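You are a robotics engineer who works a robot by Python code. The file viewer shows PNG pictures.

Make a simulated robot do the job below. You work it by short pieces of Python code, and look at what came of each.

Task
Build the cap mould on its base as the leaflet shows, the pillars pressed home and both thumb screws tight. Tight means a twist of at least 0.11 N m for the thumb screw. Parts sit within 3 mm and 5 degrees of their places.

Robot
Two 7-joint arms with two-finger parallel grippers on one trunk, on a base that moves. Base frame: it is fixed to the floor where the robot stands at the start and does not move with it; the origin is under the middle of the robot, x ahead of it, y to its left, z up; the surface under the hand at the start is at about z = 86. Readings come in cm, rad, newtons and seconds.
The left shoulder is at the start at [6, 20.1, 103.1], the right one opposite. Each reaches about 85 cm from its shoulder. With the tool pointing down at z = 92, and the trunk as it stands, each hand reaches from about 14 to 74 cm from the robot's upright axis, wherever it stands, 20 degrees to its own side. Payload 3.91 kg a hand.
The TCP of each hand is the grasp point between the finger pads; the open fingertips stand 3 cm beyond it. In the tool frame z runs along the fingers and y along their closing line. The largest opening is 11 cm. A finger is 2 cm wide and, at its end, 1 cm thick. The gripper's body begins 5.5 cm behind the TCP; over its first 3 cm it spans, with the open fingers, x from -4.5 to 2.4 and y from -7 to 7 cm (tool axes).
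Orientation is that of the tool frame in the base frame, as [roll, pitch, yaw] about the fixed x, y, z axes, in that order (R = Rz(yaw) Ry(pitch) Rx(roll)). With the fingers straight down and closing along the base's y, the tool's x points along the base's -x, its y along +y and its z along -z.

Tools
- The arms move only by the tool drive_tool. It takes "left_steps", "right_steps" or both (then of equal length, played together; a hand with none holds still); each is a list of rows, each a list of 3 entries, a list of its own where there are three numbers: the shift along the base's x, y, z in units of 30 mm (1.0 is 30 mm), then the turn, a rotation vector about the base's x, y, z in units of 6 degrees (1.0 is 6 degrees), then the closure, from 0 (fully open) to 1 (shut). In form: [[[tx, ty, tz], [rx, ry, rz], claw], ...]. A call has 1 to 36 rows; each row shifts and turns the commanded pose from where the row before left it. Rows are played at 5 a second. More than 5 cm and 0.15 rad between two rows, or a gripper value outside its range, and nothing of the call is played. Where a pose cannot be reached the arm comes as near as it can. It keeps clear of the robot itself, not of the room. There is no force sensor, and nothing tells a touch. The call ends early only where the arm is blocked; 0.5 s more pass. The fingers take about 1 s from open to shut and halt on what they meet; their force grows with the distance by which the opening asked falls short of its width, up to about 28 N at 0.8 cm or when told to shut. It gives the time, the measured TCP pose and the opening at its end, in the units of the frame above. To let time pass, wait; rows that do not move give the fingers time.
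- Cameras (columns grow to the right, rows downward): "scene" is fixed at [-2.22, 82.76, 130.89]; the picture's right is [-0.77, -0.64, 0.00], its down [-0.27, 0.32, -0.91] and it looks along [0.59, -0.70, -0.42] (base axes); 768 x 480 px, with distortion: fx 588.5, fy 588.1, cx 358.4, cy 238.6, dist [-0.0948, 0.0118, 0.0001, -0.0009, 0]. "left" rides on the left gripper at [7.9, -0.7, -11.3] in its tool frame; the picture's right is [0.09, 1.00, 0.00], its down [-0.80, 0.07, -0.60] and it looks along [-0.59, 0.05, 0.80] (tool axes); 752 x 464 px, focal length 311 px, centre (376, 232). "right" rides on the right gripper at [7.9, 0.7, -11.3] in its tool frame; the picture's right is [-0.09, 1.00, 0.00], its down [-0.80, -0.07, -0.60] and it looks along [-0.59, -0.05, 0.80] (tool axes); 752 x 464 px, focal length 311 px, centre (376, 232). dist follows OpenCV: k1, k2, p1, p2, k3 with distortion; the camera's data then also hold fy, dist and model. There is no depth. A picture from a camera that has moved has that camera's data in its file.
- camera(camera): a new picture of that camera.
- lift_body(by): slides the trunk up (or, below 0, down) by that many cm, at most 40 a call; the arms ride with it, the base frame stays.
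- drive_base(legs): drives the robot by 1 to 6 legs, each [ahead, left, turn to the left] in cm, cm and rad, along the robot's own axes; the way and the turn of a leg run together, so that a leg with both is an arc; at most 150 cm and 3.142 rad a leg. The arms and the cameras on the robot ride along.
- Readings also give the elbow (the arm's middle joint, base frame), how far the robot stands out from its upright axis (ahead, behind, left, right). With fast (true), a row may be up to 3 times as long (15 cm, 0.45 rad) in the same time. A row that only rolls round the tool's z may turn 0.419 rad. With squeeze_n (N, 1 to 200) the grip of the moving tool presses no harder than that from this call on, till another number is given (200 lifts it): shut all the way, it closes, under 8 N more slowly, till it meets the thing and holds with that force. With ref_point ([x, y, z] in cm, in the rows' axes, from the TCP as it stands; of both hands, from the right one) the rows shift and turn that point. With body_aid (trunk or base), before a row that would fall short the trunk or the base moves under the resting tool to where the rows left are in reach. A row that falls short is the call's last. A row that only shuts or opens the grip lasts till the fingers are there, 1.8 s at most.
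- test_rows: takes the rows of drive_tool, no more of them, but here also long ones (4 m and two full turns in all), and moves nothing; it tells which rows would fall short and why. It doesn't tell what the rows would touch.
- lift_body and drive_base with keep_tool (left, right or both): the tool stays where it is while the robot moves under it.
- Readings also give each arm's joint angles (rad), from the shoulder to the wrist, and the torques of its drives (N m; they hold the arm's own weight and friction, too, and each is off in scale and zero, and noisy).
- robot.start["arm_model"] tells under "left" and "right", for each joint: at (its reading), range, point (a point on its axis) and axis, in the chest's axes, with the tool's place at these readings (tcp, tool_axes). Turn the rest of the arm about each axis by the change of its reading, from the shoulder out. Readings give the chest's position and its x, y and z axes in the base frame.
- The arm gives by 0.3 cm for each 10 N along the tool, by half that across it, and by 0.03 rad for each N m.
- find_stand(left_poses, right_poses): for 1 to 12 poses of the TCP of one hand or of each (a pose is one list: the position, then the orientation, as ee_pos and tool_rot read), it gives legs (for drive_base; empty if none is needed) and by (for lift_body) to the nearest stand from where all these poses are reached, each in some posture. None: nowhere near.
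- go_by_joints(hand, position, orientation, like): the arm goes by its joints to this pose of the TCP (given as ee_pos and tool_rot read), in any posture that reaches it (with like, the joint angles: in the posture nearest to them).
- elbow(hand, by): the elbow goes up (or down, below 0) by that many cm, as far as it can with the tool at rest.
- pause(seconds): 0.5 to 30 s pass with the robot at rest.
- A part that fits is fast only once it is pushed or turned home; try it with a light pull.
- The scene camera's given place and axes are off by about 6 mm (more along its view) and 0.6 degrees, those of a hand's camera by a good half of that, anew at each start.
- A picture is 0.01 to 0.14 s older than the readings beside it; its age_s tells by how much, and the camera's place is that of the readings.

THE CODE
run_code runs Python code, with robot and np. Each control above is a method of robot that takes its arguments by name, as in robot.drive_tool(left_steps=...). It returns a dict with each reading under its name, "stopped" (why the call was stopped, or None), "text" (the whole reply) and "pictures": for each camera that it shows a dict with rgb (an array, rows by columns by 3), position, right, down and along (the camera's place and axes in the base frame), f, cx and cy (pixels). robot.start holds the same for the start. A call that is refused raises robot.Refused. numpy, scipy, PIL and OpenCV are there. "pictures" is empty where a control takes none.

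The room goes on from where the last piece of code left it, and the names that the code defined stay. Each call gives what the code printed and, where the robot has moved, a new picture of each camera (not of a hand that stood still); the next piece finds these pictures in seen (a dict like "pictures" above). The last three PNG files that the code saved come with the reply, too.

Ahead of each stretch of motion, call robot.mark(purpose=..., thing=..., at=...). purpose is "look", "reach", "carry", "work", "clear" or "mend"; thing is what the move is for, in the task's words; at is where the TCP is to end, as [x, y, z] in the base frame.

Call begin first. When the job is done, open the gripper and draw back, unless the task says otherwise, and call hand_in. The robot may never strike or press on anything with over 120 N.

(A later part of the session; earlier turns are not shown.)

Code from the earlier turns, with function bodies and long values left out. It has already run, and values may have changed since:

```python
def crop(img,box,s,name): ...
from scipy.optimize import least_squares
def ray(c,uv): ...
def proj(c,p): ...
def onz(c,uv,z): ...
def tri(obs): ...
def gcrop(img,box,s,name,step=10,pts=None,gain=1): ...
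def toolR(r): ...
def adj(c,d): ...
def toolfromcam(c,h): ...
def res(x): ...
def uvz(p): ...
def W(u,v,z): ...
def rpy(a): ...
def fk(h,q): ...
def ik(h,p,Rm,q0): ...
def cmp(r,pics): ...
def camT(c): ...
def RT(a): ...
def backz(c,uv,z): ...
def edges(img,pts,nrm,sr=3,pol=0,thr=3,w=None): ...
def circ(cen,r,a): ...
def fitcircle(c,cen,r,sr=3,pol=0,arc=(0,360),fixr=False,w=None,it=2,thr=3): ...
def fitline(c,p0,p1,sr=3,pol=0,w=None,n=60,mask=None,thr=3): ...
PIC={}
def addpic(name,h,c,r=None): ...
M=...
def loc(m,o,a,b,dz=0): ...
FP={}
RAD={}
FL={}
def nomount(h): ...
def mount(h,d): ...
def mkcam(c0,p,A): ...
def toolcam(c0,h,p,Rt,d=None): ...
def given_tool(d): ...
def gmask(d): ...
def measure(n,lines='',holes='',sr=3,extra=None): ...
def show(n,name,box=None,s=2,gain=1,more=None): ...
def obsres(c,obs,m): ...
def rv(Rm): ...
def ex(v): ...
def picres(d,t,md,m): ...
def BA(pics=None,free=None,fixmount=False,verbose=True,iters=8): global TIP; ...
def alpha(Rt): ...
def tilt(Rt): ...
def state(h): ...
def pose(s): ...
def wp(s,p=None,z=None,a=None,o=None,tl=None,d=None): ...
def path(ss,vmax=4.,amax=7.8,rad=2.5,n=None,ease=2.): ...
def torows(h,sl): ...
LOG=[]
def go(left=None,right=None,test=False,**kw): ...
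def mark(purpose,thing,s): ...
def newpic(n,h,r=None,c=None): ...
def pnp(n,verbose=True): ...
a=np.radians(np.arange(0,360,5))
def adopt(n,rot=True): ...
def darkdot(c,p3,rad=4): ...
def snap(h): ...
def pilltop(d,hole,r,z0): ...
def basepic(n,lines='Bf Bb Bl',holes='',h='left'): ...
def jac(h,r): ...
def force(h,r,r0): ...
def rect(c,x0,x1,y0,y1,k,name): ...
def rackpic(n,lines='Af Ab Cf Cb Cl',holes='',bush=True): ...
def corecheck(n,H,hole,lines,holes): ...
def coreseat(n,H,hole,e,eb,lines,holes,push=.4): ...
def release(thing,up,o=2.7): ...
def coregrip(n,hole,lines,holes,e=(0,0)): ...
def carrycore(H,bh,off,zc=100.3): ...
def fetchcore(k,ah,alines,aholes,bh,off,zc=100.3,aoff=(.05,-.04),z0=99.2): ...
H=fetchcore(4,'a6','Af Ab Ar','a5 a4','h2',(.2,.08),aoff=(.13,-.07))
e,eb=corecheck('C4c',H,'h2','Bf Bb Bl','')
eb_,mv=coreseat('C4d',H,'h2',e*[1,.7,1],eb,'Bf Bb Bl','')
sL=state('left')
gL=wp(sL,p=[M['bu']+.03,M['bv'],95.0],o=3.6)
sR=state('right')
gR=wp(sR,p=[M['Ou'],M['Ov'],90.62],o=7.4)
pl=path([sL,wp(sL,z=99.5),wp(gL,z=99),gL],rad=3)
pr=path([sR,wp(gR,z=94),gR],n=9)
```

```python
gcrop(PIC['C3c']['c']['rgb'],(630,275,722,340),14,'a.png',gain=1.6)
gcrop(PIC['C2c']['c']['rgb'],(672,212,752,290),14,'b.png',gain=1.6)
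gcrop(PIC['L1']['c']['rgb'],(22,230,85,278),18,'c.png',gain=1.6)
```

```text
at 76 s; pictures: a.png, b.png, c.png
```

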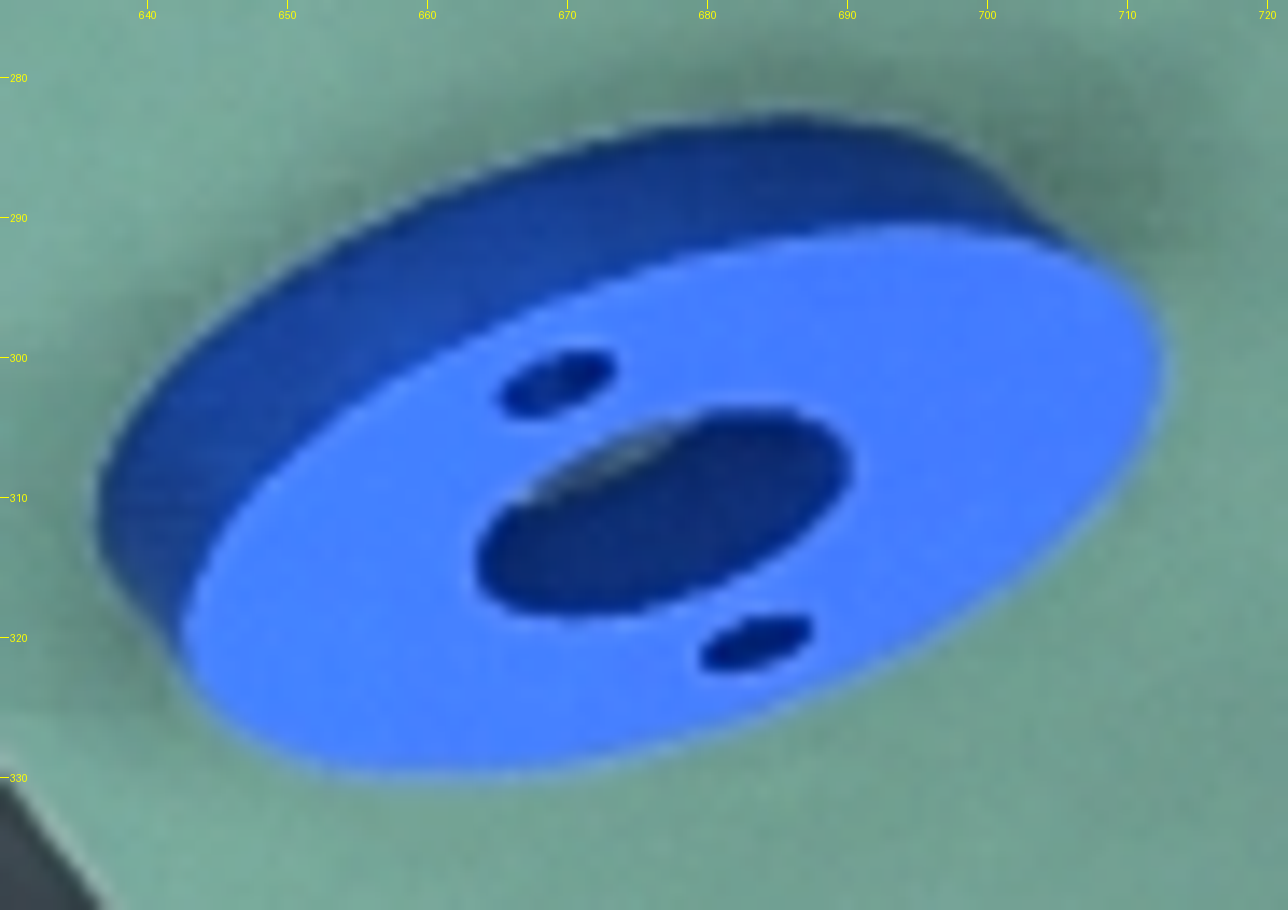

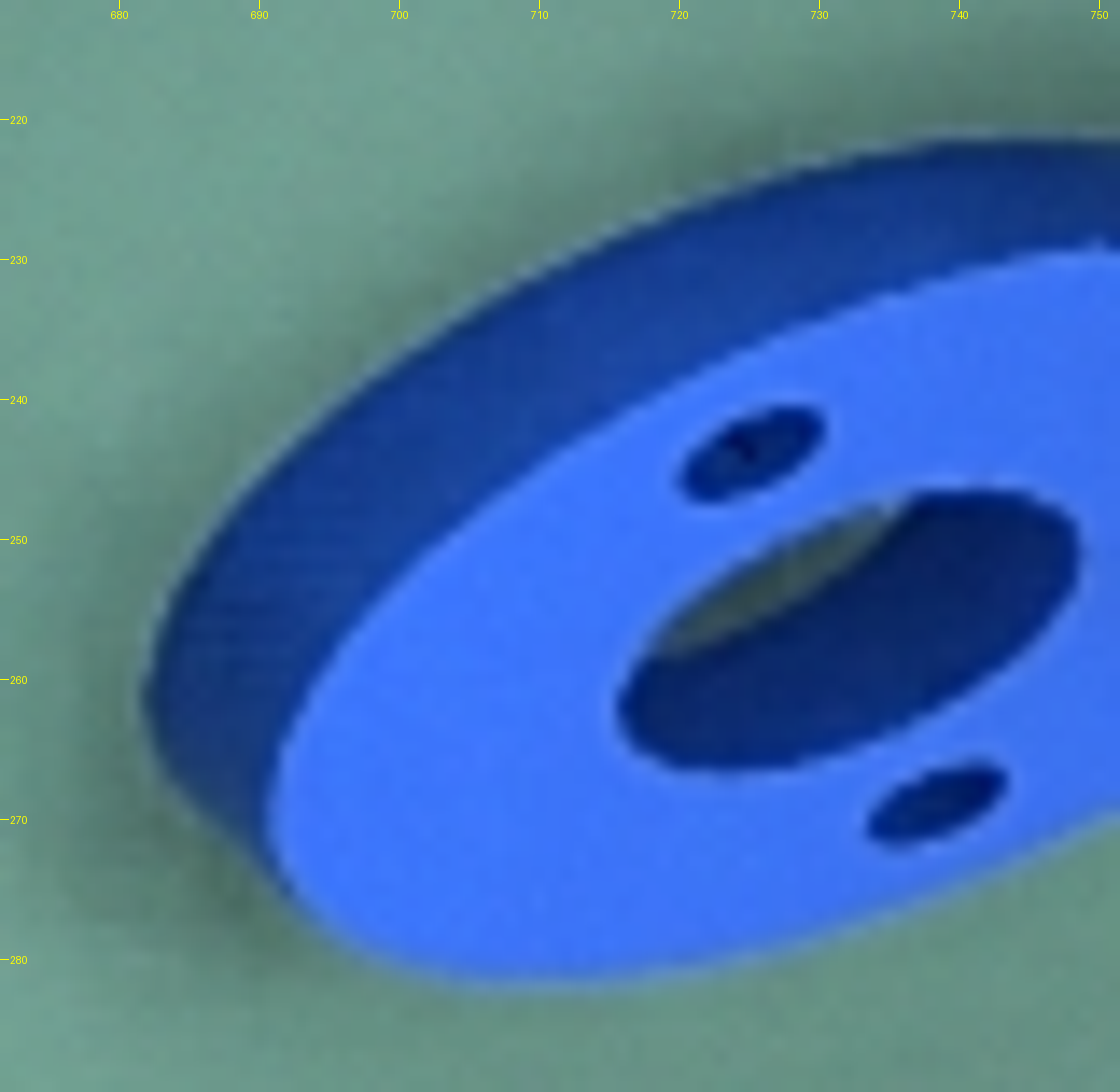

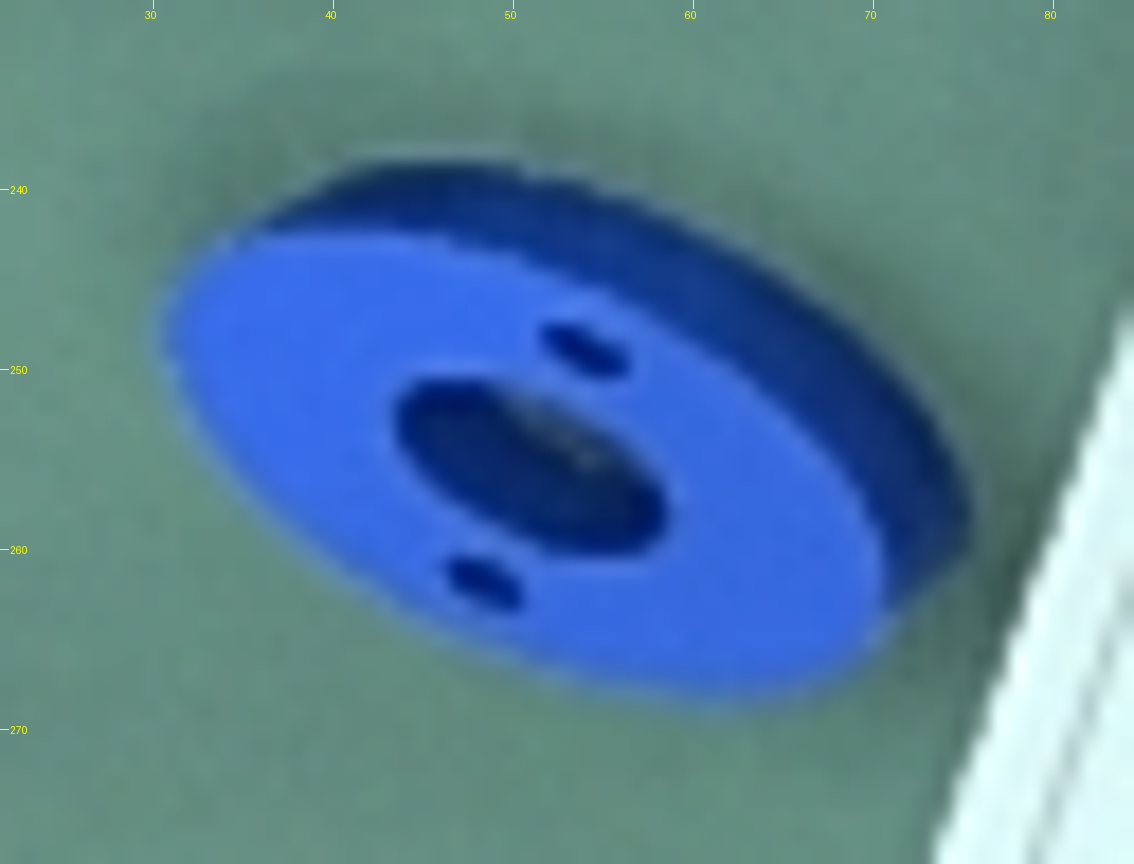

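```python
ga=tri([(PIC['C3c']['cc'],np.array((669.3,301.8))),(PIC['L1']['cc'],np.array((54,249))),(PIC['R1']['cc'],np.array((301,254.3)))])
gb=tri([(PIC['C3c']['cc'],np.array((683.5,320.4))),(PIC['L1']['cc'],np.array((48.5,261.8))),(PIC['R1']['cc'],np.array((292,267.5)))])
print(ga,gb);dd=ga[0]-gb[0];cc_=(ga[0]+gb[0])/2
M.update(Gu=cc_[0],Gv=cc_[1],Gz=cc_[2],Ga=np.arctan2(-dd[0],dd[1]),gd=np.linalg.norm(dd)/2)
FP['g0']=lambda m:loc(m,'G',0,0);FP['g1']=lambda m:loc(m,'G',0,m['gd']);FP['g2']=lambda m:loc(m,'G',0,-m['gd']);RAD.update(g0=1.05,g1=.33,g2=.33)
for n in('C3c','C2c','L1','R1','C4c','C3d'):
    d=PIC[n]
    for k in('g0','g1','g2'):
        f=fitcircle(d['cc'],FP[k](M),RAD[k],2.5,w=[0,.3,1])
        if f is not None and f['n']>45: f['sig']=.25;d['obs'][k]=f;print(n,k,f['cen']-FP[k](M),round(f['r'],3),round(f['rms'],2))
d=newpic('Lb0','left',c=snap('left'));measure('Lb0','Af Ab Al Cf Cb Cl','a1 a2',sr=5);d['obs']['b']=darkdot(d['cc'],FP['b'](M));pnp('Lb0')
BA(['S0','L0','R0','L1','R1','L2','R2','R3','L3','L5','L9','L11','L15','C2a','C2c','C3c','C3d','C4c','Lb0'],iters=6)
f=fitcircle(PIC['C3c']['cc'],FP['g0'](M),2.85,3,w=[0,.3,1]);print(f['r'],f['cen'],np.degrees(M['Ga']))
```

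```text
(array([ 81.597, -14.379,  87.142]), [array([-1. , -0.2]), array([-0.2, -0. ]), array([0.3, 0.3])]) (array([ 84.719, -16.841,  87.154]), [array([-1. , -0.3]), array([-0.3,  0. ]), array([0.3, 0.3])])
C3c g0 [ 0.13  -0.033  0.   ] 1.11 0.07
C3c g1 [ 0.107 -0.034  0.   ] 0.335 0.06
C3c g2 [ 0.145 -0.054  0.   ] 0.33 0.08
C2c g0 [ 0.018 -0.019  0.   ] 1.11 0.08
C2c g1 [ 0.011 -0.017  0.   ] 0.337 0.08
C2c g2 [ 0.028 -0.029  0.   ] 0.334 0.06
L1 g0 [0.013 0.008 0.   ] 1.085 0.06
L1 g1 [0.004 0.039 0.   ] 0.328 0.04
L1 g2 [0.013 0.031 0.   ] 0.324 0.06
R1 g0 [-0.069 -0.012  0.   ] 1.022 0.07
R1 g1 [-0.059 -0.004  0.   ] 0.291 0.07
R1 g2 [-0.063 -0.011  0.   ] 0.295 0.04
C4c g0 [0.063 0.001 0.   ] 1.11 0.08
C4c g1 [ 0.036 -0.     0.   ] 0.331 0.08
C4c g2 [0.065 0.002 0.   ] 0.326 0.09
C3d g0 [0.067 0.007 0.   ] 1.104 0.09
C3d g1 [0.037 0.034 0.   ] 0.332 0.06
C3d g2 [0.069 0.022 0.   ] 0.324 0.06
Lb0 rms 0.76 tool [62.118 38.785 94.998] alpha -90.58 tilt [-0.004 -0.002] -aim [-0.169 -0.068 -0.002] {}
S0 rms 0.30 None {}
L0 rms 0.30 [-0.039  0.015  0.032  0.002  0.     0.001] {}
R0 rms 0.56 [ 0.002  0.007 -0.115 -0.     0.    -0.   ] {}
L1 rms 0.45 [-0.15  -0.061 -0.066  0.002 -0.    -0.001] {}
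R1 rms 0.55 [ 0.066  0.098  0.003  0.001 -0.    -0.001] {}
L2 rms 0.31 [ 0.    -0.098  0.087  0.001 -0.    -0.001] {}
R2 rms 0.50 [ 0.121 -0.032 -0.131  0.001 -0.002  0.   ] {}
R3 rms 0.35 [-0.078  0.038 -0.075  0.    -0.     0.001] {}
L3 rms 0.23 [-0.048 -0.037  0.049 -0.     0.     0.   ] {}
L5 rms 0.52 [-0.046 -0.074 -0.004 -0.001  0.001 -0.001] {}
L9 rms 0.45 [ 0.102  0.05   0.063 -0.001 -0.    -0.   ] {}
L11 rms 0.48 [-0.035 -0.023  0.065 -0.001  0.    -0.001] {}
L15 rms 0.43 [-0.017 -0.105 -0.036 -0.001  0.001 -0.   ] {}
C2a rms 0.29 [ 0.03  -0.063  0.047 -0.001 -0.001 -0.   ] {}
C2c rms 0.47 [ 0.047 -0.012  0.088 -0.    -0.    -0.001] {}
C3c rms 0.47 [ 0.076 -0.11   0.018  0.     0.001 -0.001] {}
C3d rms 0.45 [-0.007 -0.009 -0.008 -0.     0.    -0.001] {}
C4c rms 0.35 [ 0.035  0.037  0.065 -0.001 -0.001 -0.001] {}
Lb0 rms 0.36 [-0.025  0.049 -0.052 -0.001  0.     0.   ] {}
{'Bu': 53.097, 'Bv': -5.08, 'Ba': -0.003, 'Bz': 89.562, 'BL': 13.004, 'BW': 5.981, 'ha': 9.791, 'hb': 6.592, 'hc': 3.596, 'Au': 48.228, 'Av': 29.901, 'Aa': -0.003, 'Az': 87.972, 'AL': 13.998, 'AW': 2.006, 'Cu': 62.234, 'Cv': 32.856, 'Ca': -0.003, 'Cz': 88.377, 'CL': 8.506, 'CW': 1.804, 'Ou': 59.491, 'Ov': -40.103, 'Oa': -0.004, 'Oz': 88.368, 'OL': 11.53, 'OW': 2.915, 'Ku': 48.518, 'Kv': -40.043, 'Ka': -0.004, 'Kz': 89.394, 'KL': 11.526, 'KW': 2.883, 'kd': 1.994, 'cz': 89.757, 'p1z': 92.896, 'p2z': 92.905, 'sz': 89.696, 'bz': 89.217, 'c1u': 48.14, 'c1v': 17.989, 'c2u': 48.182, 'c2v': 21.937, 'c3u': 48.199, 'c3v': 25.903, 'c4u': 48.232, 'c4v': 29.853, 'p1u': 48.267, 'p1v': 40.4, 'p2u': 48.247, 'p2v': 34.907, 's1u': 62.161, 's1v': 26.817, 's2u': 62.213, 's2v': 32.81, 'bu': 62.25, 'bv': 38.863, 'Gu': 83.277, 'Gv': -15.624, 'Gz': 87.039, 'Ga': 0.905, 'gd': 1.998}
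{'scene': array([-0.62 ,  0.317,  1.434,  0.006,  0.   , -0.008]), 'left': array([ 0.14 ,  0.274,  0.244, -0.005, -0.004, -0.009]), 'right': array([ 0.082, -0.276,  0.01 ,  0.004,  0.003, -0.005])} [0.95  0.089 2.937]
sd [0.103 0.147 0.117 0.001 0.001 0.002 0.022 0.055 0.091 0.001 0.001 0.001 0.026 0.057 0.09  0.001 0.001 0.001 0.014 0.023 0.086]
Traceback (most recent call last):
  File "code41", line 14, in <module>
    f=fitcircle(PIC['C3c']['cc'],FP['g0'](M),2.85,3,w=[0,.3,1]);print(f['r'],f['cen'],np.degrees(M['Ga']))
                                                                      ~^^^^^
TypeError: 'NoneType' object is not subscriptable
at 76 s; pictures: none, as the robot has not moved
```

```python
A0=np.degrees(M['Ba'])
adopt('R3',rot=False)
s=state('right');print(s);r=go(right=[wp(s,o=0,z=90.58)]);assert 5.4<r['right_opening']<6
def inhand(n,o,lines,holes,init,sr=3):
    # pose of a held part in the tool frame; part frame: origin on its top face
    d=PIC[n];h=d['h'];m=dict(M);m.update({o+'u':0,o+'v':0,o+'z':0,o+'a':0});pp,Rp=init;mk=gmask(d)
    def cam(pp,Rp): return toolcam(d['c'],h,-Rp.T@pp,Rp.T)
    for it in range(2):
        c=cam(pp,Rp);obs={}
        for k in lines.split():
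            f=fitline(c,*FL[k](m),sr if it==0 else 2,mask=mk,n=150)
            if f is not None and f['n']>15:obs[k]=f
        for k in holes.split():
            f=fitcircle(c,FP[k](m),RAD[k],sr if it==0 else 2,pol=1 if o!='G' else 0,w=[0,.3,1] if o=='G' else None)
            if f is not None:obs[k]=f
        def res(t):return np.r_[obsres(cam(pp+t[:3],ex(t[3:])@Rp),obs,m),(pp+t[:3]-init[0])/.3,rv(ex(t[3:])@Rp@init[1].T)/.03]
        so=least_squares(res,np.zeros(6),loss='soft_l1',f_scale=2,x_scale=[.1]*3+[.002]*3);pp=pp+so.x[:3];Rp=ex(so.x[3:])@Rp
    print('inhand',pp,'moved',pp-init[0],rv(Rp@init[1].T).round(4),'rms %.2f'%np.sqrt((so.fun**2).mean()),list(obs));d['hobs']=obs
    return pp,Rp
def totool(d,o):
    p,Rt=d['tool'];return Rt.T@(loc(M,o,0,0)-p),Rt.T@ex([0,0,M[o+'a']])
d=basepic('R4','Kf','k0 k3 k4',h='right');HO=inhand('R4','O','Of Ob','o2 o3 o4',totool(d,'O'))
s=state('right');g=wp(s,p=[M['Bu'],M['Bv']+HO[0][0],97.7],a=90+A0)
pr=path([s,wp(s,z=100),wp(g,z=99.3),g],rad=3,amax=8.2)
go(right=pr,test=True)
```

```text
[ 59.475 -40.01   90.692 -90.229   0.      0.      7.4  ]
right aim [ 59.475 -40.01   90.58  -90.229] ee-aim [ 0.072 -0.066 -0.11 ] rot [-0.003  0.003  0.002] open 5.76 q [-0.117, 0.492, -0.625, 1.735, -0.054, 0.845, 1.18] tq [-4.65, -11.28, 0.67, -5.08, 0.05, 0.39, 0.03]
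t 77.1 stopped None chest z 103.2
R4 rms 0.44 tool [ 59.491 -40.026  90.52 ] alpha -90.14 tilt [-0.003  0.003] -aim [ 0.015 -0.015 -0.06 ] {}
inhand [-0.069 -0.009  2.149] moved [ 0.002 -0.015 -0.004] [-0.005 -0.002  0.001] rms 0.28 ['Of', 'Ob', 'o2', 'o3', 'o4']
26 every row is in reach
at 77 s; pictures: scene, right
```

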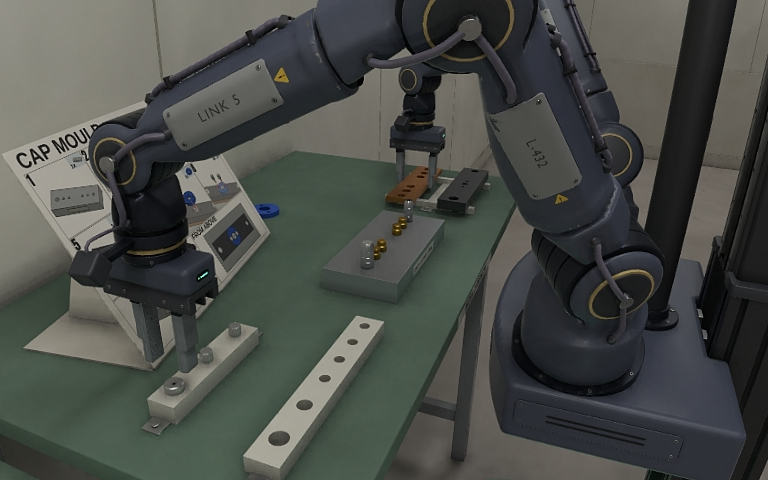

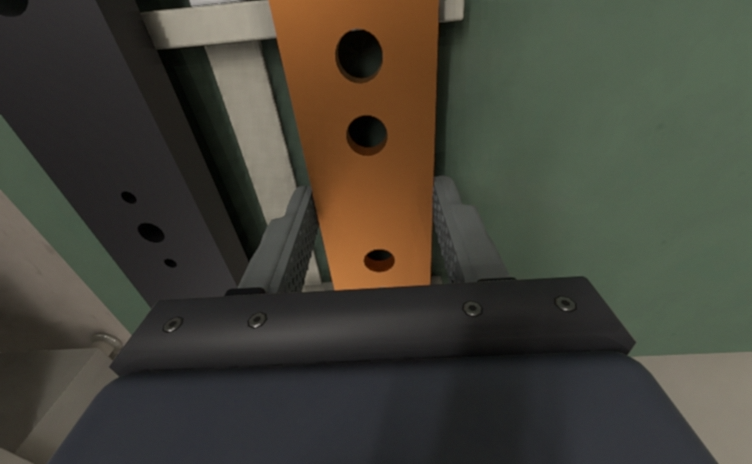

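```python
mark('carry','orange stripper plate',g);r0=LOG[-1]
r=go(right=pr)
d=newpic('R5','right',c=snap('right'))
HO2=inhand('R5','O','Of Ob','o2 o3 o4',HO,sr=5)
```

```text
right aim [53.097 -5.149 97.7   89.825] ee-aim [-0.153 -0.136 -0.15 ] rot [-0.001  0.002 -0.005] open 5.76 q [-0.552, 0.473, 0.065, 1.871, -0.367, 1.038, -0.723] tq [-4.3, -14.16, 2.89, -8.72, 0.07, 0.07, -0.04]
t 82.9 stopped None chest z 103.11
inhand [-0.07  -0.015  2.188] moved [-0.001 -0.006  0.04 ] [-0.003 -0.003 -0.   ] rms 0.73 ['Of', 'Ob', 'o2', 'o3', 'o4']
at 83 s; pictures: scene, right
```

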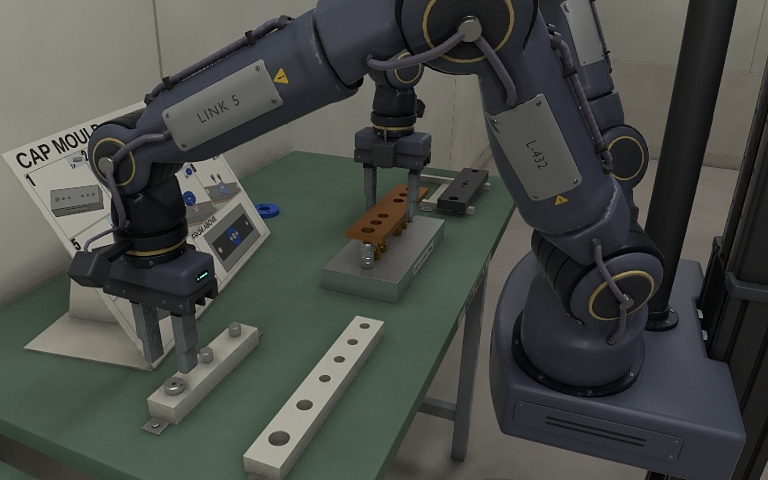

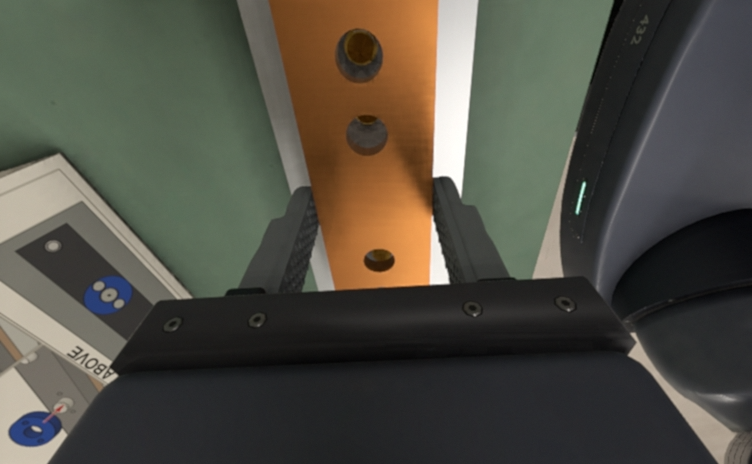

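```python
def brightdot(c,uv,rad):
    uv=np.array(uv,float)
    for _ in range(3):
        x0,y0=np.round(uv).astype(int);g=c['rgb'][y0-rad:y0+rad+1,x0-rad:x0+rad+1].astype(float).mean(2)
        yy,xx=np.mgrid[-rad:rad+1,-rad:rad+1];w=np.clip((g-g.min())/(np.percentile(g,92)-g.min())-.35,0,.3)*(xx**2+yy**2<=rad**2)
        uv=np.array([x0+(w*xx).sum()/w.sum(),y0+(w*yy).sum()/w.sum()])
    return uv
for n in('L6','L8'):pnp(n)
ob={'L5':((691,244),11),'L6':((735,279),13),'L8':((704,255),12),'R1':((371.3,245),4)}
ob={n:brightdot(PIC[n]['c'],*v) for n,v in ob.items()};print(ob)
q,rr=tri([(PIC[n]['cc'],uv) for n,uv in ob.items()]);print(q,rr)
M.update(mu=q[0],mv=q[1],mz=q[2]);FP['m']=lambda m:np.array([m['mu'],m['mv'],m['mz']])
for n,uv in ob.items():PIC[n]['obs']['m']=dict(uv=uv,sig=.4)
d=PIC['R5'];measure('R5','Bf Bb','',sr=5);pnp('R5')
uv=brightdot(d['c'],proj(d['cc'],q),12);print(uv,proj(d['cc'],q));d['obs']['m']=dict(uv=uv,sig=.5);pnp('R5')
def platefit(d,H,flip):
    p,Rt=d['tool'];pp=p+Rt@H[0];Rp=Rt@H[1];sg=-1 if flip else 1
    e1=pp+Rp@[0,sg*M['ha'],0]-FP['h1'](M);e6=pp+Rp@[0,-sg*M['ha'],0]-FP['h6'](M);print('at thick',e1,'at thin',e6)
    return (e1+e6)/2,np.degrees(-(e1[0]-e6[0])/2/M['ha']),(e1[2]-e6[2])/2/M['ha']
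print(platefit(d,HO2,True),platefit(d,HO,True))
show('R5','a.png',(220,0,500,300),4,gain=1.3,more=[('cyan',circ(FP[k](M)+[0,0,1.78],.65,a[::2])) for k in('h5','h4')])
cS=dict(PIC['S0']['cc']);p,Rt=d['tool'];pp=p+Rt@HO2[0];Rp=Rt@HO2[1]
pts=[pp+Rp@[x_*2.9,y_*11.5,z_] for x_ in(1,-1) for y_ in(1,-1) for z_ in(0,-1)]+list(circ(pp+Rp@[0,-9.8,0],1.03,a[::6]))+list(circ(FP['h1'](M)+[0,0,4.03],.75,a[::6]))
gcrop(seen['scene']['rgb'],(335,175,440,280),10,'b.png',gain=1.5,pts=proj(cS,np.array(pts)))
```

```text
L6 rms 0.59 tool [53.127  4.76  94.205] alpha -90.51 tilt [ 0.002 -0.004] -aim [0.043 0.039 0.005] {}
L8 rms 0.40 tool [53.046  4.791 96.606] alpha -90.65 tilt [ 0.    -0.006] -aim [-0.039  0.069  1.606] {}
{'L5': array([691.176, 244.666]), 'L6': array([733.721, 279.367]), 'L8': array([703.992, 255.129]), 'R1': array([371.451, 245.066])}
[77.795 -0.787 90.489] [array([-0.2, -0.3]), array([-0.5,  0.3]), array([-0.1,  0. ]), array([0.2, 0.2])]
R5 rms 0.55 tool [53.004 -5.211 97.698] alpha 89.53 tilt [-0.002  0.002] -aim [-0.092 -0.062 -0.002] {}
[ 52.188 245.392] [ 52.643 246.147]
R5 rms 0.55 tool [53.001 -5.165 97.701] alpha 89.55 tilt [-0.002  0.001] -aim [-0.096 -0.017  0.001] {}
at thick [-0.02  -0.019  5.959] at thin [-0.147 -0.018  5.941]
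at thick [-0.023 -0.02   5.966] at thin [-0.156 -0.019  6.014]
(array([-0.083, -0.019,  5.95 ]), np.float64(-0.3709893248637831), np.float64(0.0009018240848750081)) (array([-0.09, -0.02,  5.99]), np.float64(-0.3890600075682053), np.float64(-0.0024709385950585335))
at 83 s; pictures: a.png, b.png
```

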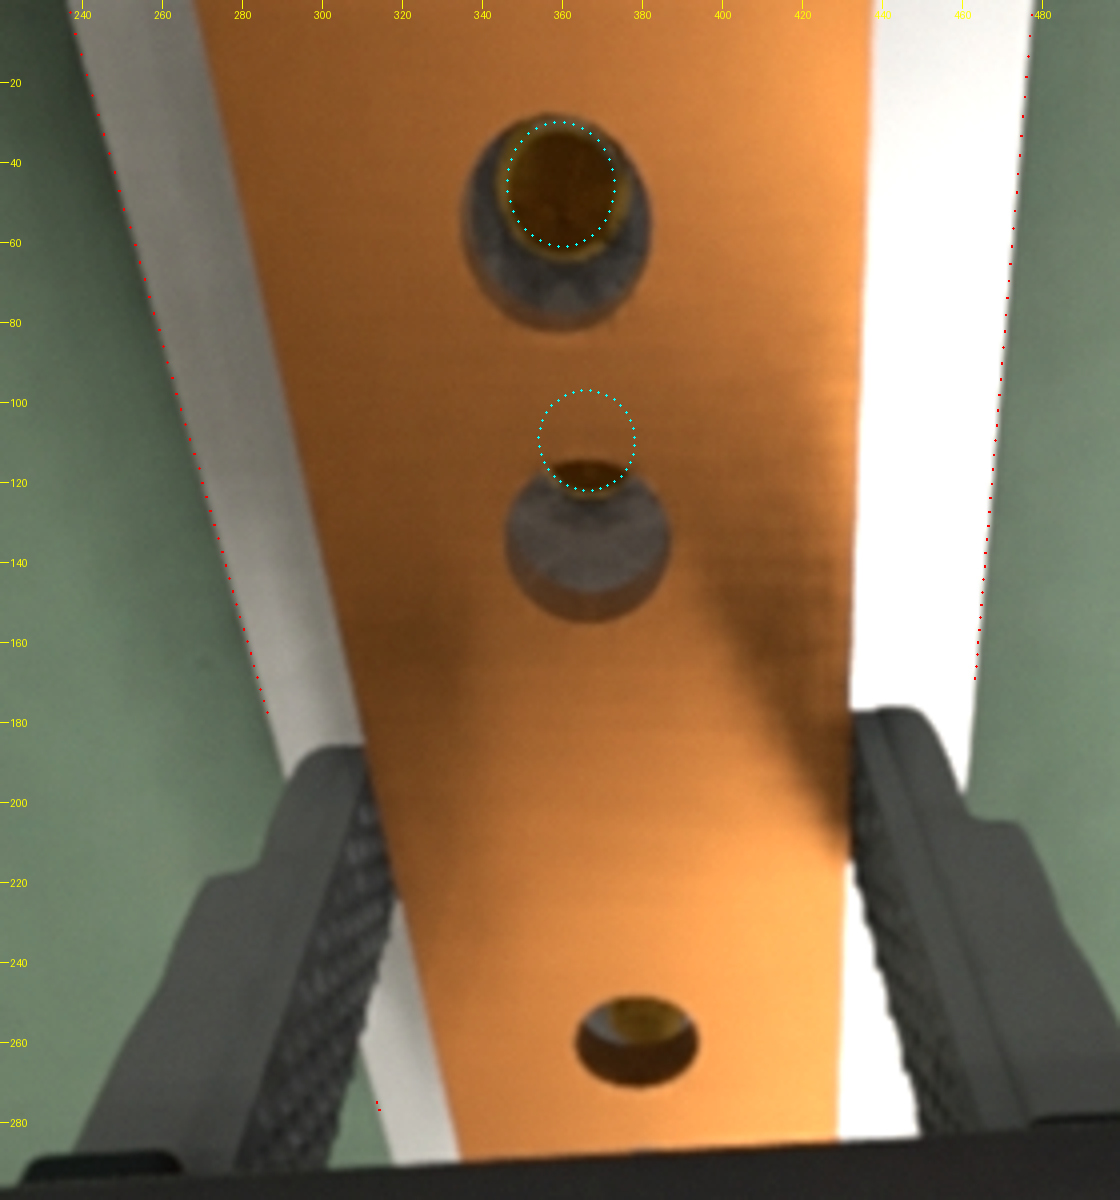

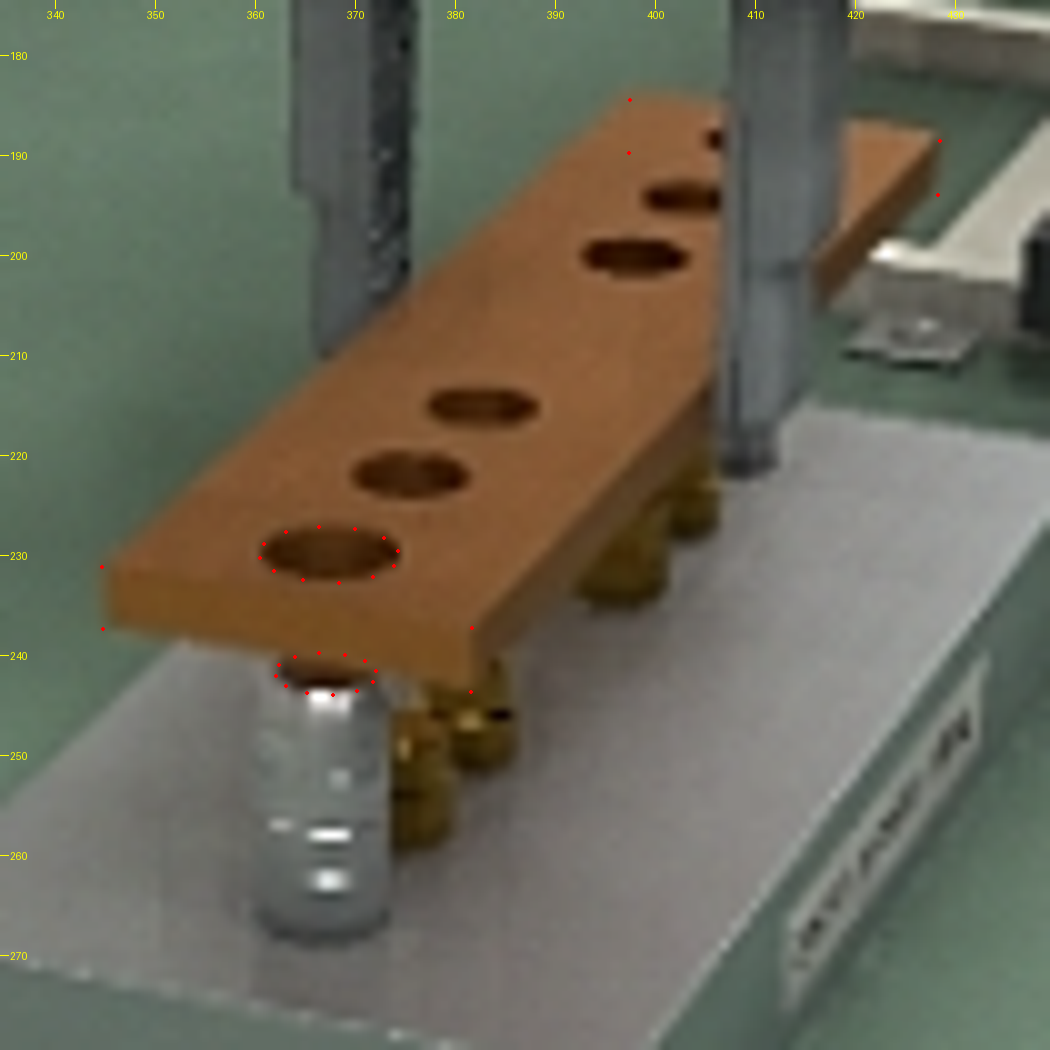

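```python
s=state('right');g=wp(s,d=[.075,.02,-2.7,.37]);r0=LOG[-1]
mark('carry','orange stripper plate',wp(g,z=92.7))
r=go(right=path([s,wp(g,z=s[2]-.6),g],n=7,ease=1,rad=.3));F=force('right',r,r0);print('force',F[:3])
def rpic(n,o,lines,holes,H,flip):
    d=newpic(n,'right',c=snap('right'));measure(n,'Bf Bb','',sr=5);pnp(n,False)
    q=proj(d['cc'],FP['m'](M))
    if 14<q[0]<738:d['obs']['m']=dict(uv=brightdot(d['c'],q,12),sig=.5)
    pnp(n);H2=inhand(n,o,lines,holes,H,sr=5);return d,H2,platefit(d,H2,flip)
d,HO3,pf=rpic('R6','O','Of Ob','o2 o3 o4',HO2,True);print(pf)
```

```text
right aim [53.172 -5.129 95.    90.195] ee-aim [ 0.022  0.068 -0.04 ] rot [-0.002  0.005 -0.002] open 5.76 q [-0.539, 0.524, 0.054, 1.901, -0.387, 0.96, -0.716] tq [-4.29, -13.96, 2.11, -7.92, -0.55, -0.04, -0.04]
t 84.5 stopped None chest z 103.11
force [ 2.153 -1.363 -2.811]
R6 rms 0.59 tool [53.122 -5.096 95.031] alpha 89.89 tilt [-0.003  0.005] -aim [-0.05   0.033  0.031] {}
inhand [-0.07  -0.015  2.185] moved [ 0.    -0.    -0.003] [ 0.003 -0.001  0.   ] rms 0.65 ['Of', 'Ob', 'o2', 'o3', 'o4']
at thick [0.035 0.048 3.288] at thin [0.025 0.048 3.278]
(array([0.03 , 0.048, 3.283]), np.float64(-0.03002685955545571), np.float64(0.0004990141425432502))
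at 85 s; pictures: scene, right
```

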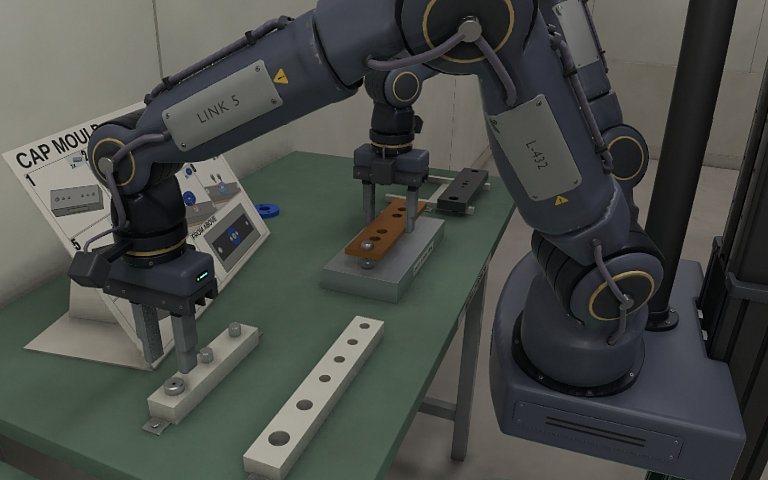

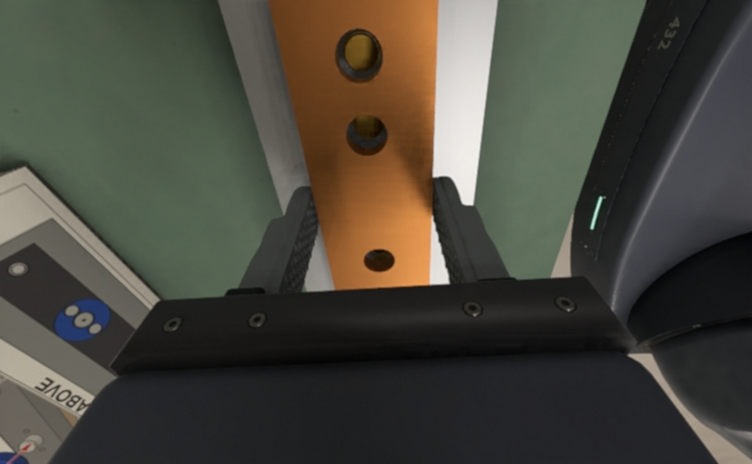

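```python
s=state('right');g=wp(s,d=[-.03,-.02,-2.55]);r0=LOG[-1]
r=go(right=path([s,g],n=7,ease=1));print('force',force('right',r,r0)[:3])
d,HO4,pf=rpic('R7','O','Of Ob','o2 o3 o4',HO3,True);print(pf)
```

```text
right aim [53.142 -5.149 92.45  90.195] ee-aim [-0.032 -0.074  0.27 ] rot [ 0.004 -0.004 -0.003] open 5.76 q [-0.532, 0.562, 0.04, 1.934, -0.415, 0.878, -0.696] tq [-3.04, -12.08, 1.2, -5.36, -0.52, 0.25, -0.35]
t 86.4 stopped None chest z 103.12
force [-1.031 -1.141 -7.82 ]
R7 rms 0.60 tool [53.096 -5.131 92.741] alpha 89.93 tilt [ 0.002 -0.002] -aim [-0.046  0.018  0.291] {}
inhand [-0.077 -0.013  2.185] moved [-0.007  0.002 -0.   ] [ 0.001  0.001 -0.001] rms 0.58 ['Of', 'Ob', 'o2', 'o3', 'o4']
at thick [0.003 0.03  1.032] at thin [0.03  0.03  0.957]
(array([0.017, 0.03 , 0.995]), np.float64(0.07896024868895499), np.float64(0.003853625756085303))
at 86 s; pictures: scene, right
```

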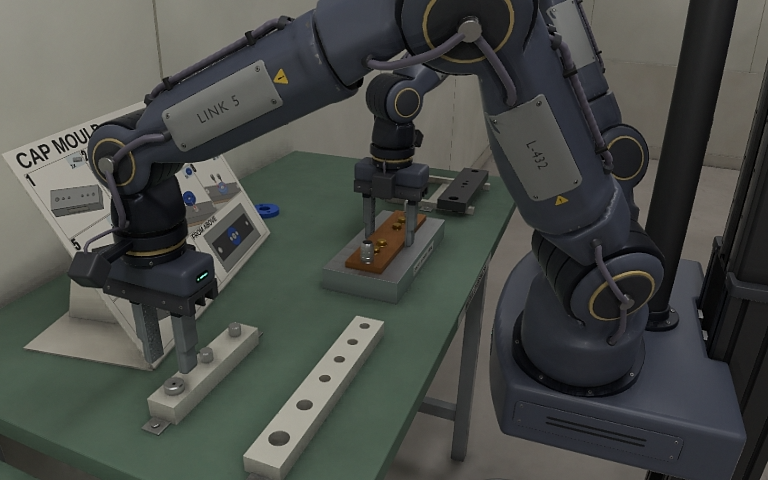

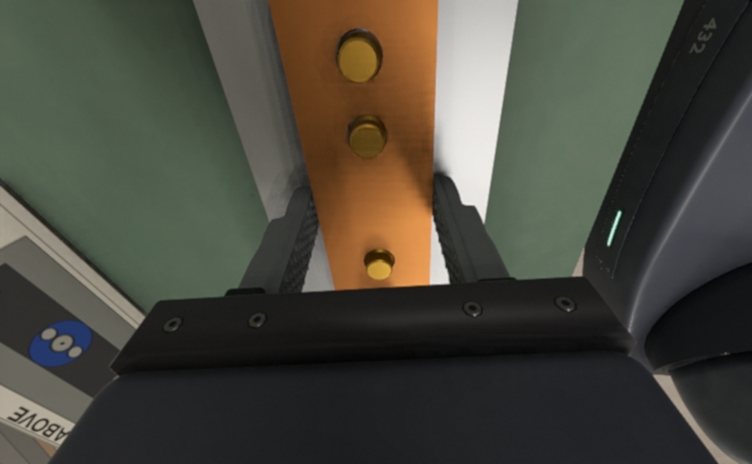

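```python
s=state('right');mark('clear','orange stripper plate',wp(s,z=97));go(right=[wp(s,d=[0,0,.27],o=7.4)]);print('weight',force('right',LOG[-4],LOG[-1])[:3],force('right',LOG[-3],LOG[-1])[:3])
s=state('right');g=wp(s,p=[M['Ku']+.03,M['Kv'],90.7],a=90+A0+.25)
mark('reach','black cavity plate',g)
r=go(right=path([s,wp(s,z=98),wp(g,z=97),g],rad=3))
d=basepic('R8','Kf Kb','k0 k3 k4',h='right')
show('R8','b.png',(200,0,560,300),3.5,gain=1.8)
```

```text
right aim [53.142 -5.149 92.72  90.195] ee-aim [ 0.029 -0.146  0.01 ] rot [ 0.001 -0.002  0.003] open 7.39 q [-0.529, 0.56, 0.042, 1.936, -0.415, 0.88, -0.703] tq [-3.62, -10.65, 2.26, -4.69, 0.03, 0.01, -0.07]
t 87.1 stopped None chest z 103.12
weight [ 0.368 -0.459 13.072] [ 2.696 -1.842 10.524]
right aim [ 48.548 -40.043  90.7    90.075] ee-aim [ 0.04  -0.163  0.   ] rot [ 0.005  0.003 -0.001] open 7.39 q [0.173, 0.176, -0.342, 2.08, -0.356, 0.757, -1.829] tq [-2.08, -8.65, 1.3, -4.05, -0.06, -0.16, 0.0]
t 90.4 stopped None chest z 103.07
R8 rms 0.58 tool [ 48.521 -40.156  90.72 ] alpha 89.95 tilt [0.005 0.003] -aim [-0.027 -0.112  0.02 ] {}
at 90 s; pictures: scene, right, b.png
```

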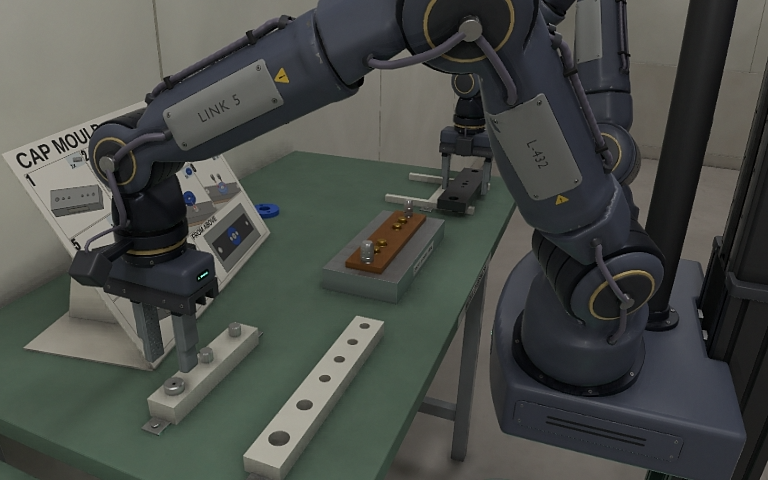

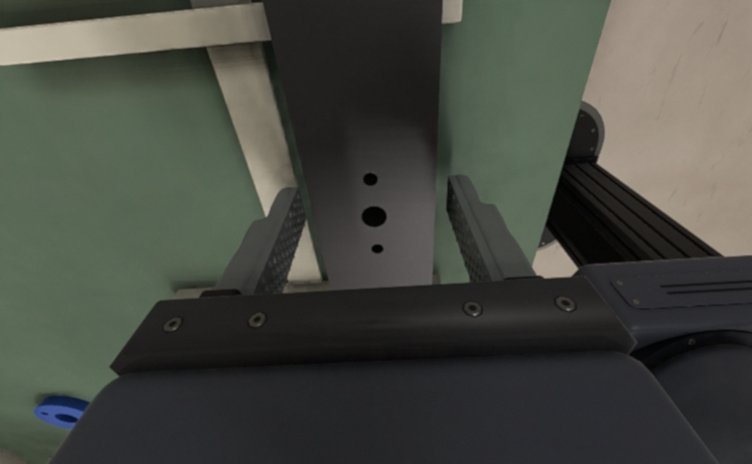

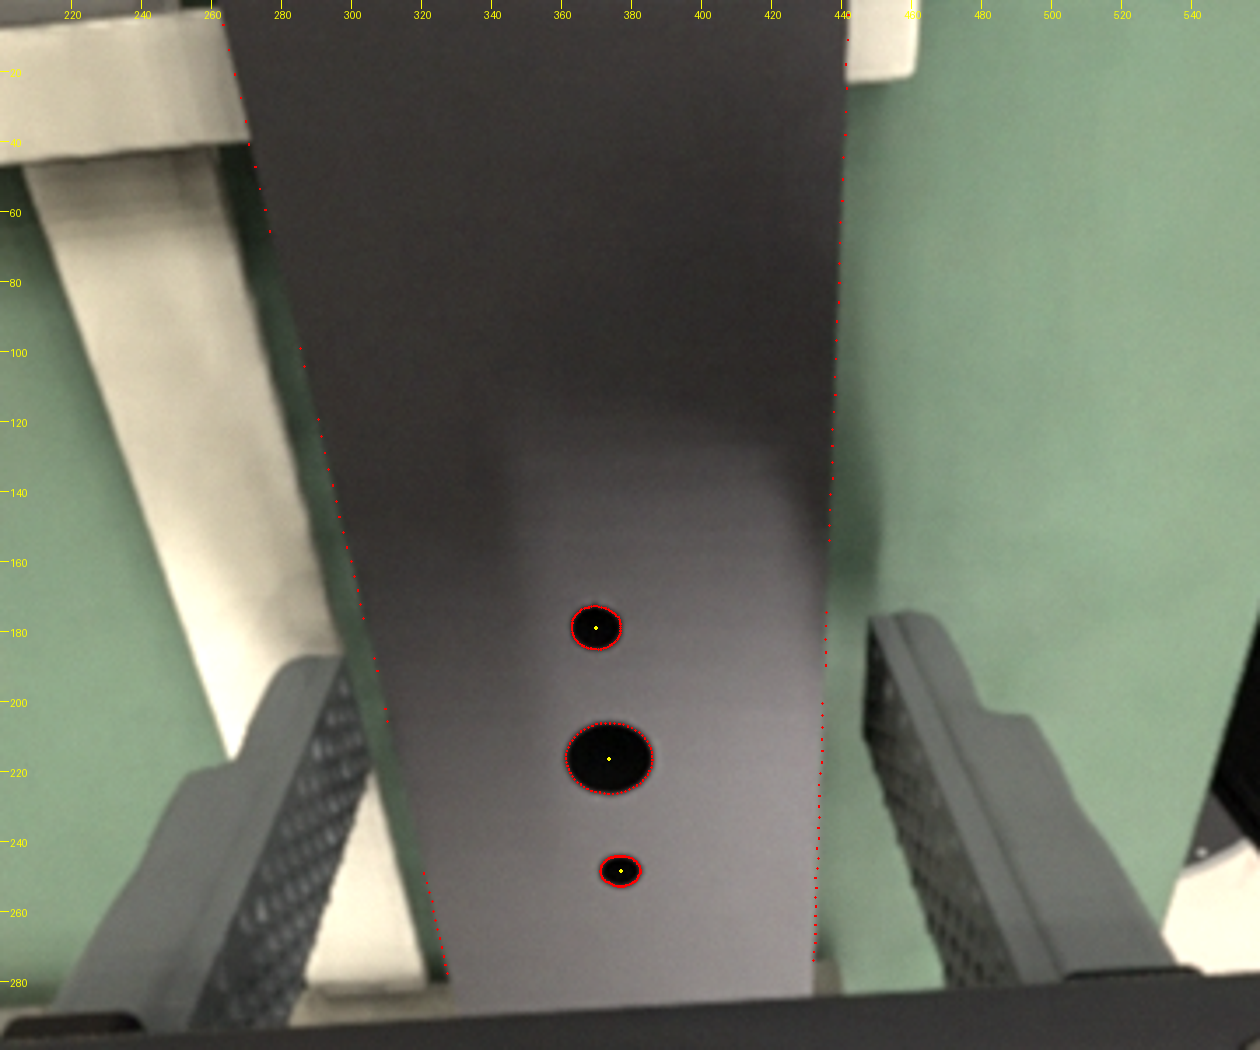

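```python
s=state('right');r=go(right=[wp(s,o=0,z=90.62)]);assert 5.4<r['right_opening']<6;r0=r
d=basepic('R9','Kf Kb','k0 k3 k4',h='right');HK=totool(d,'K');print(HK[0])
s=state('right');g=wp(s,p=[M['Bu']+.06,M['Bv']+HK[0][0]+.03,97.8],a=90+A0+.3)
mark('carry','black cavity plate',g)
r=go(right=path([s,wp(s,d=[0,0,2.5])],n=5,ease=2));print('weight',force('right',r,LOG[-3])[:3])
newpic('R10','right',c=snap('right'));HK2=inhand('R10','K','Kf Kb','k0 k3 k4',HK,sr=5)
```

```text
right aim [ 48.548 -40.043  90.62   90.075] ee-aim [-0.039 -0.148 -0.03 ] rot [ 0.003  0.004 -0.001] open 5.78 q [0.173, 0.182, -0.342, 2.079, -0.36, 0.756, -1.824] tq [-3.0, -8.3, 2.84, -4.8, 0.32, -0.66, -0.01]
t 91.6 stopped None chest z 103.07
R9 rms 0.44 tool [ 48.52  -40.163  90.601] alpha 89.91 tilt [0.003 0.004] -aim [-0.028 -0.12  -0.019] {}
[-0.116 -0.003  1.208]
right aim [ 48.548 -40.043  93.12   90.075] ee-aim [ 0.104 -0.193 -0.07 ] rot [ 0.003  0.001 -0.001] open 5.78 q [0.15, 0.117, -0.33, 2.058, -0.365, 0.843, -1.815] tq [-3.35, -12.67, 2.96, -9.72, 0.08, -0.07, -0.05]
t 93.0 stopped None chest z 103.12
weight [ 0.055  0.452 23.036]
inhand [-0.136 -0.006  1.245] moved [-0.02  -0.003  0.037] [-0.004 -0.003 -0.001] rms 0.16 ['Kf', 'Kb', 'k0', 'k3', 'k4']
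at 93 s; pictures: scene, right
```

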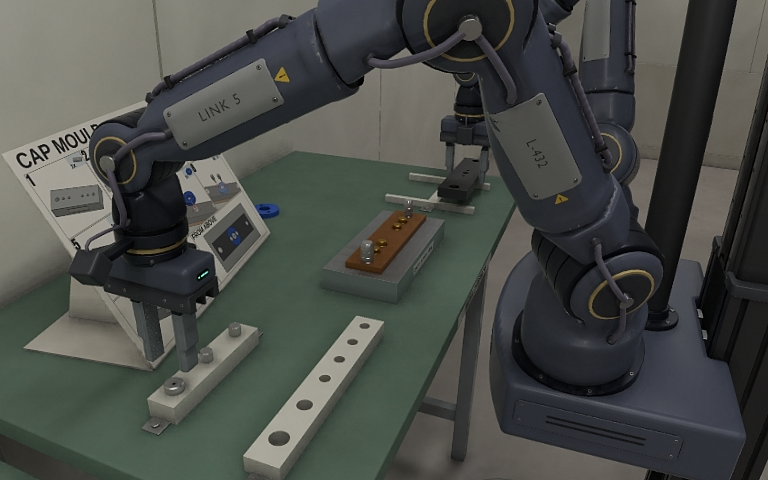

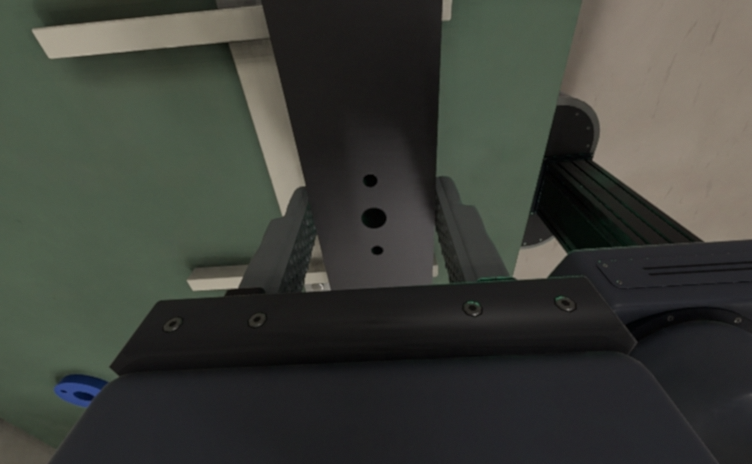

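```python
s=state('right');g=wp(s,p=[M['Bu']+.06,M['Bv']+HK2[0][0]+.03,97.8],a=90+A0+.3)
r=go(right=path([s,wp(s,z=99),wp(g,z=98.8),g],rad=5,vmax=2.8,ease=4))
d,HK3,pf=rpic('R11','K','Kf Kb','k0 k3 k4',HK2,False);print(pf)
cS=dict(PIC['S0']['cc']);p,Rt=d['tool'];pp=p+Rt@HK3[0];Rp=Rt@HK3[1]
pts=[pp+Rp@[x_*2.9,y_*11.5,z_] for x_ in(1,-1) for y_ in(1,-1) for z_ in(0,-2)]+list(circ(pp+Rp@[0,9.8,0],1.03,a[::6]))
gcrop(snap('scene')['rgb'],(335,165,440,280),9,'b.png',gain=1.7,pts=proj(cS,np.array(pts)))
```

```text
right aim [53.157 -5.186 97.8   90.125] ee-aim [ 0.019  0.069 -0.19 ] rot [ 0.001  0.003 -0.004] open 5.78 q [-0.522, 0.473, 0.096, 1.869, -0.38, 1.042, -0.719] tq [-5.76, -17.48, 3.93, -11.24, 0.03, 0.02, -0.03]
t 97.2 stopped None chest z 103.24
R11 rms 0.56 tool [53.182 -5.222 97.756] alpha 89.84 tilt [0.001 0.002] -aim [ 0.025 -0.036 -0.044] {}
inhand [-0.142 -0.007  1.255] moved [-0.006 -0.     0.01 ] [ 0.002  0.001 -0.   ] rms 0.25 ['Kf', 'Kb', 'k0', 'k3', 'k4']
at thick [0.103 0.001 6.946] at thin [0.077 0.001 6.933]
(array([0.09 , 0.001, 6.939]), np.float64(-0.07812128748941989), np.float64(0.0006745677890742866))
at 97 s; pictures: scene, right, b.png
```

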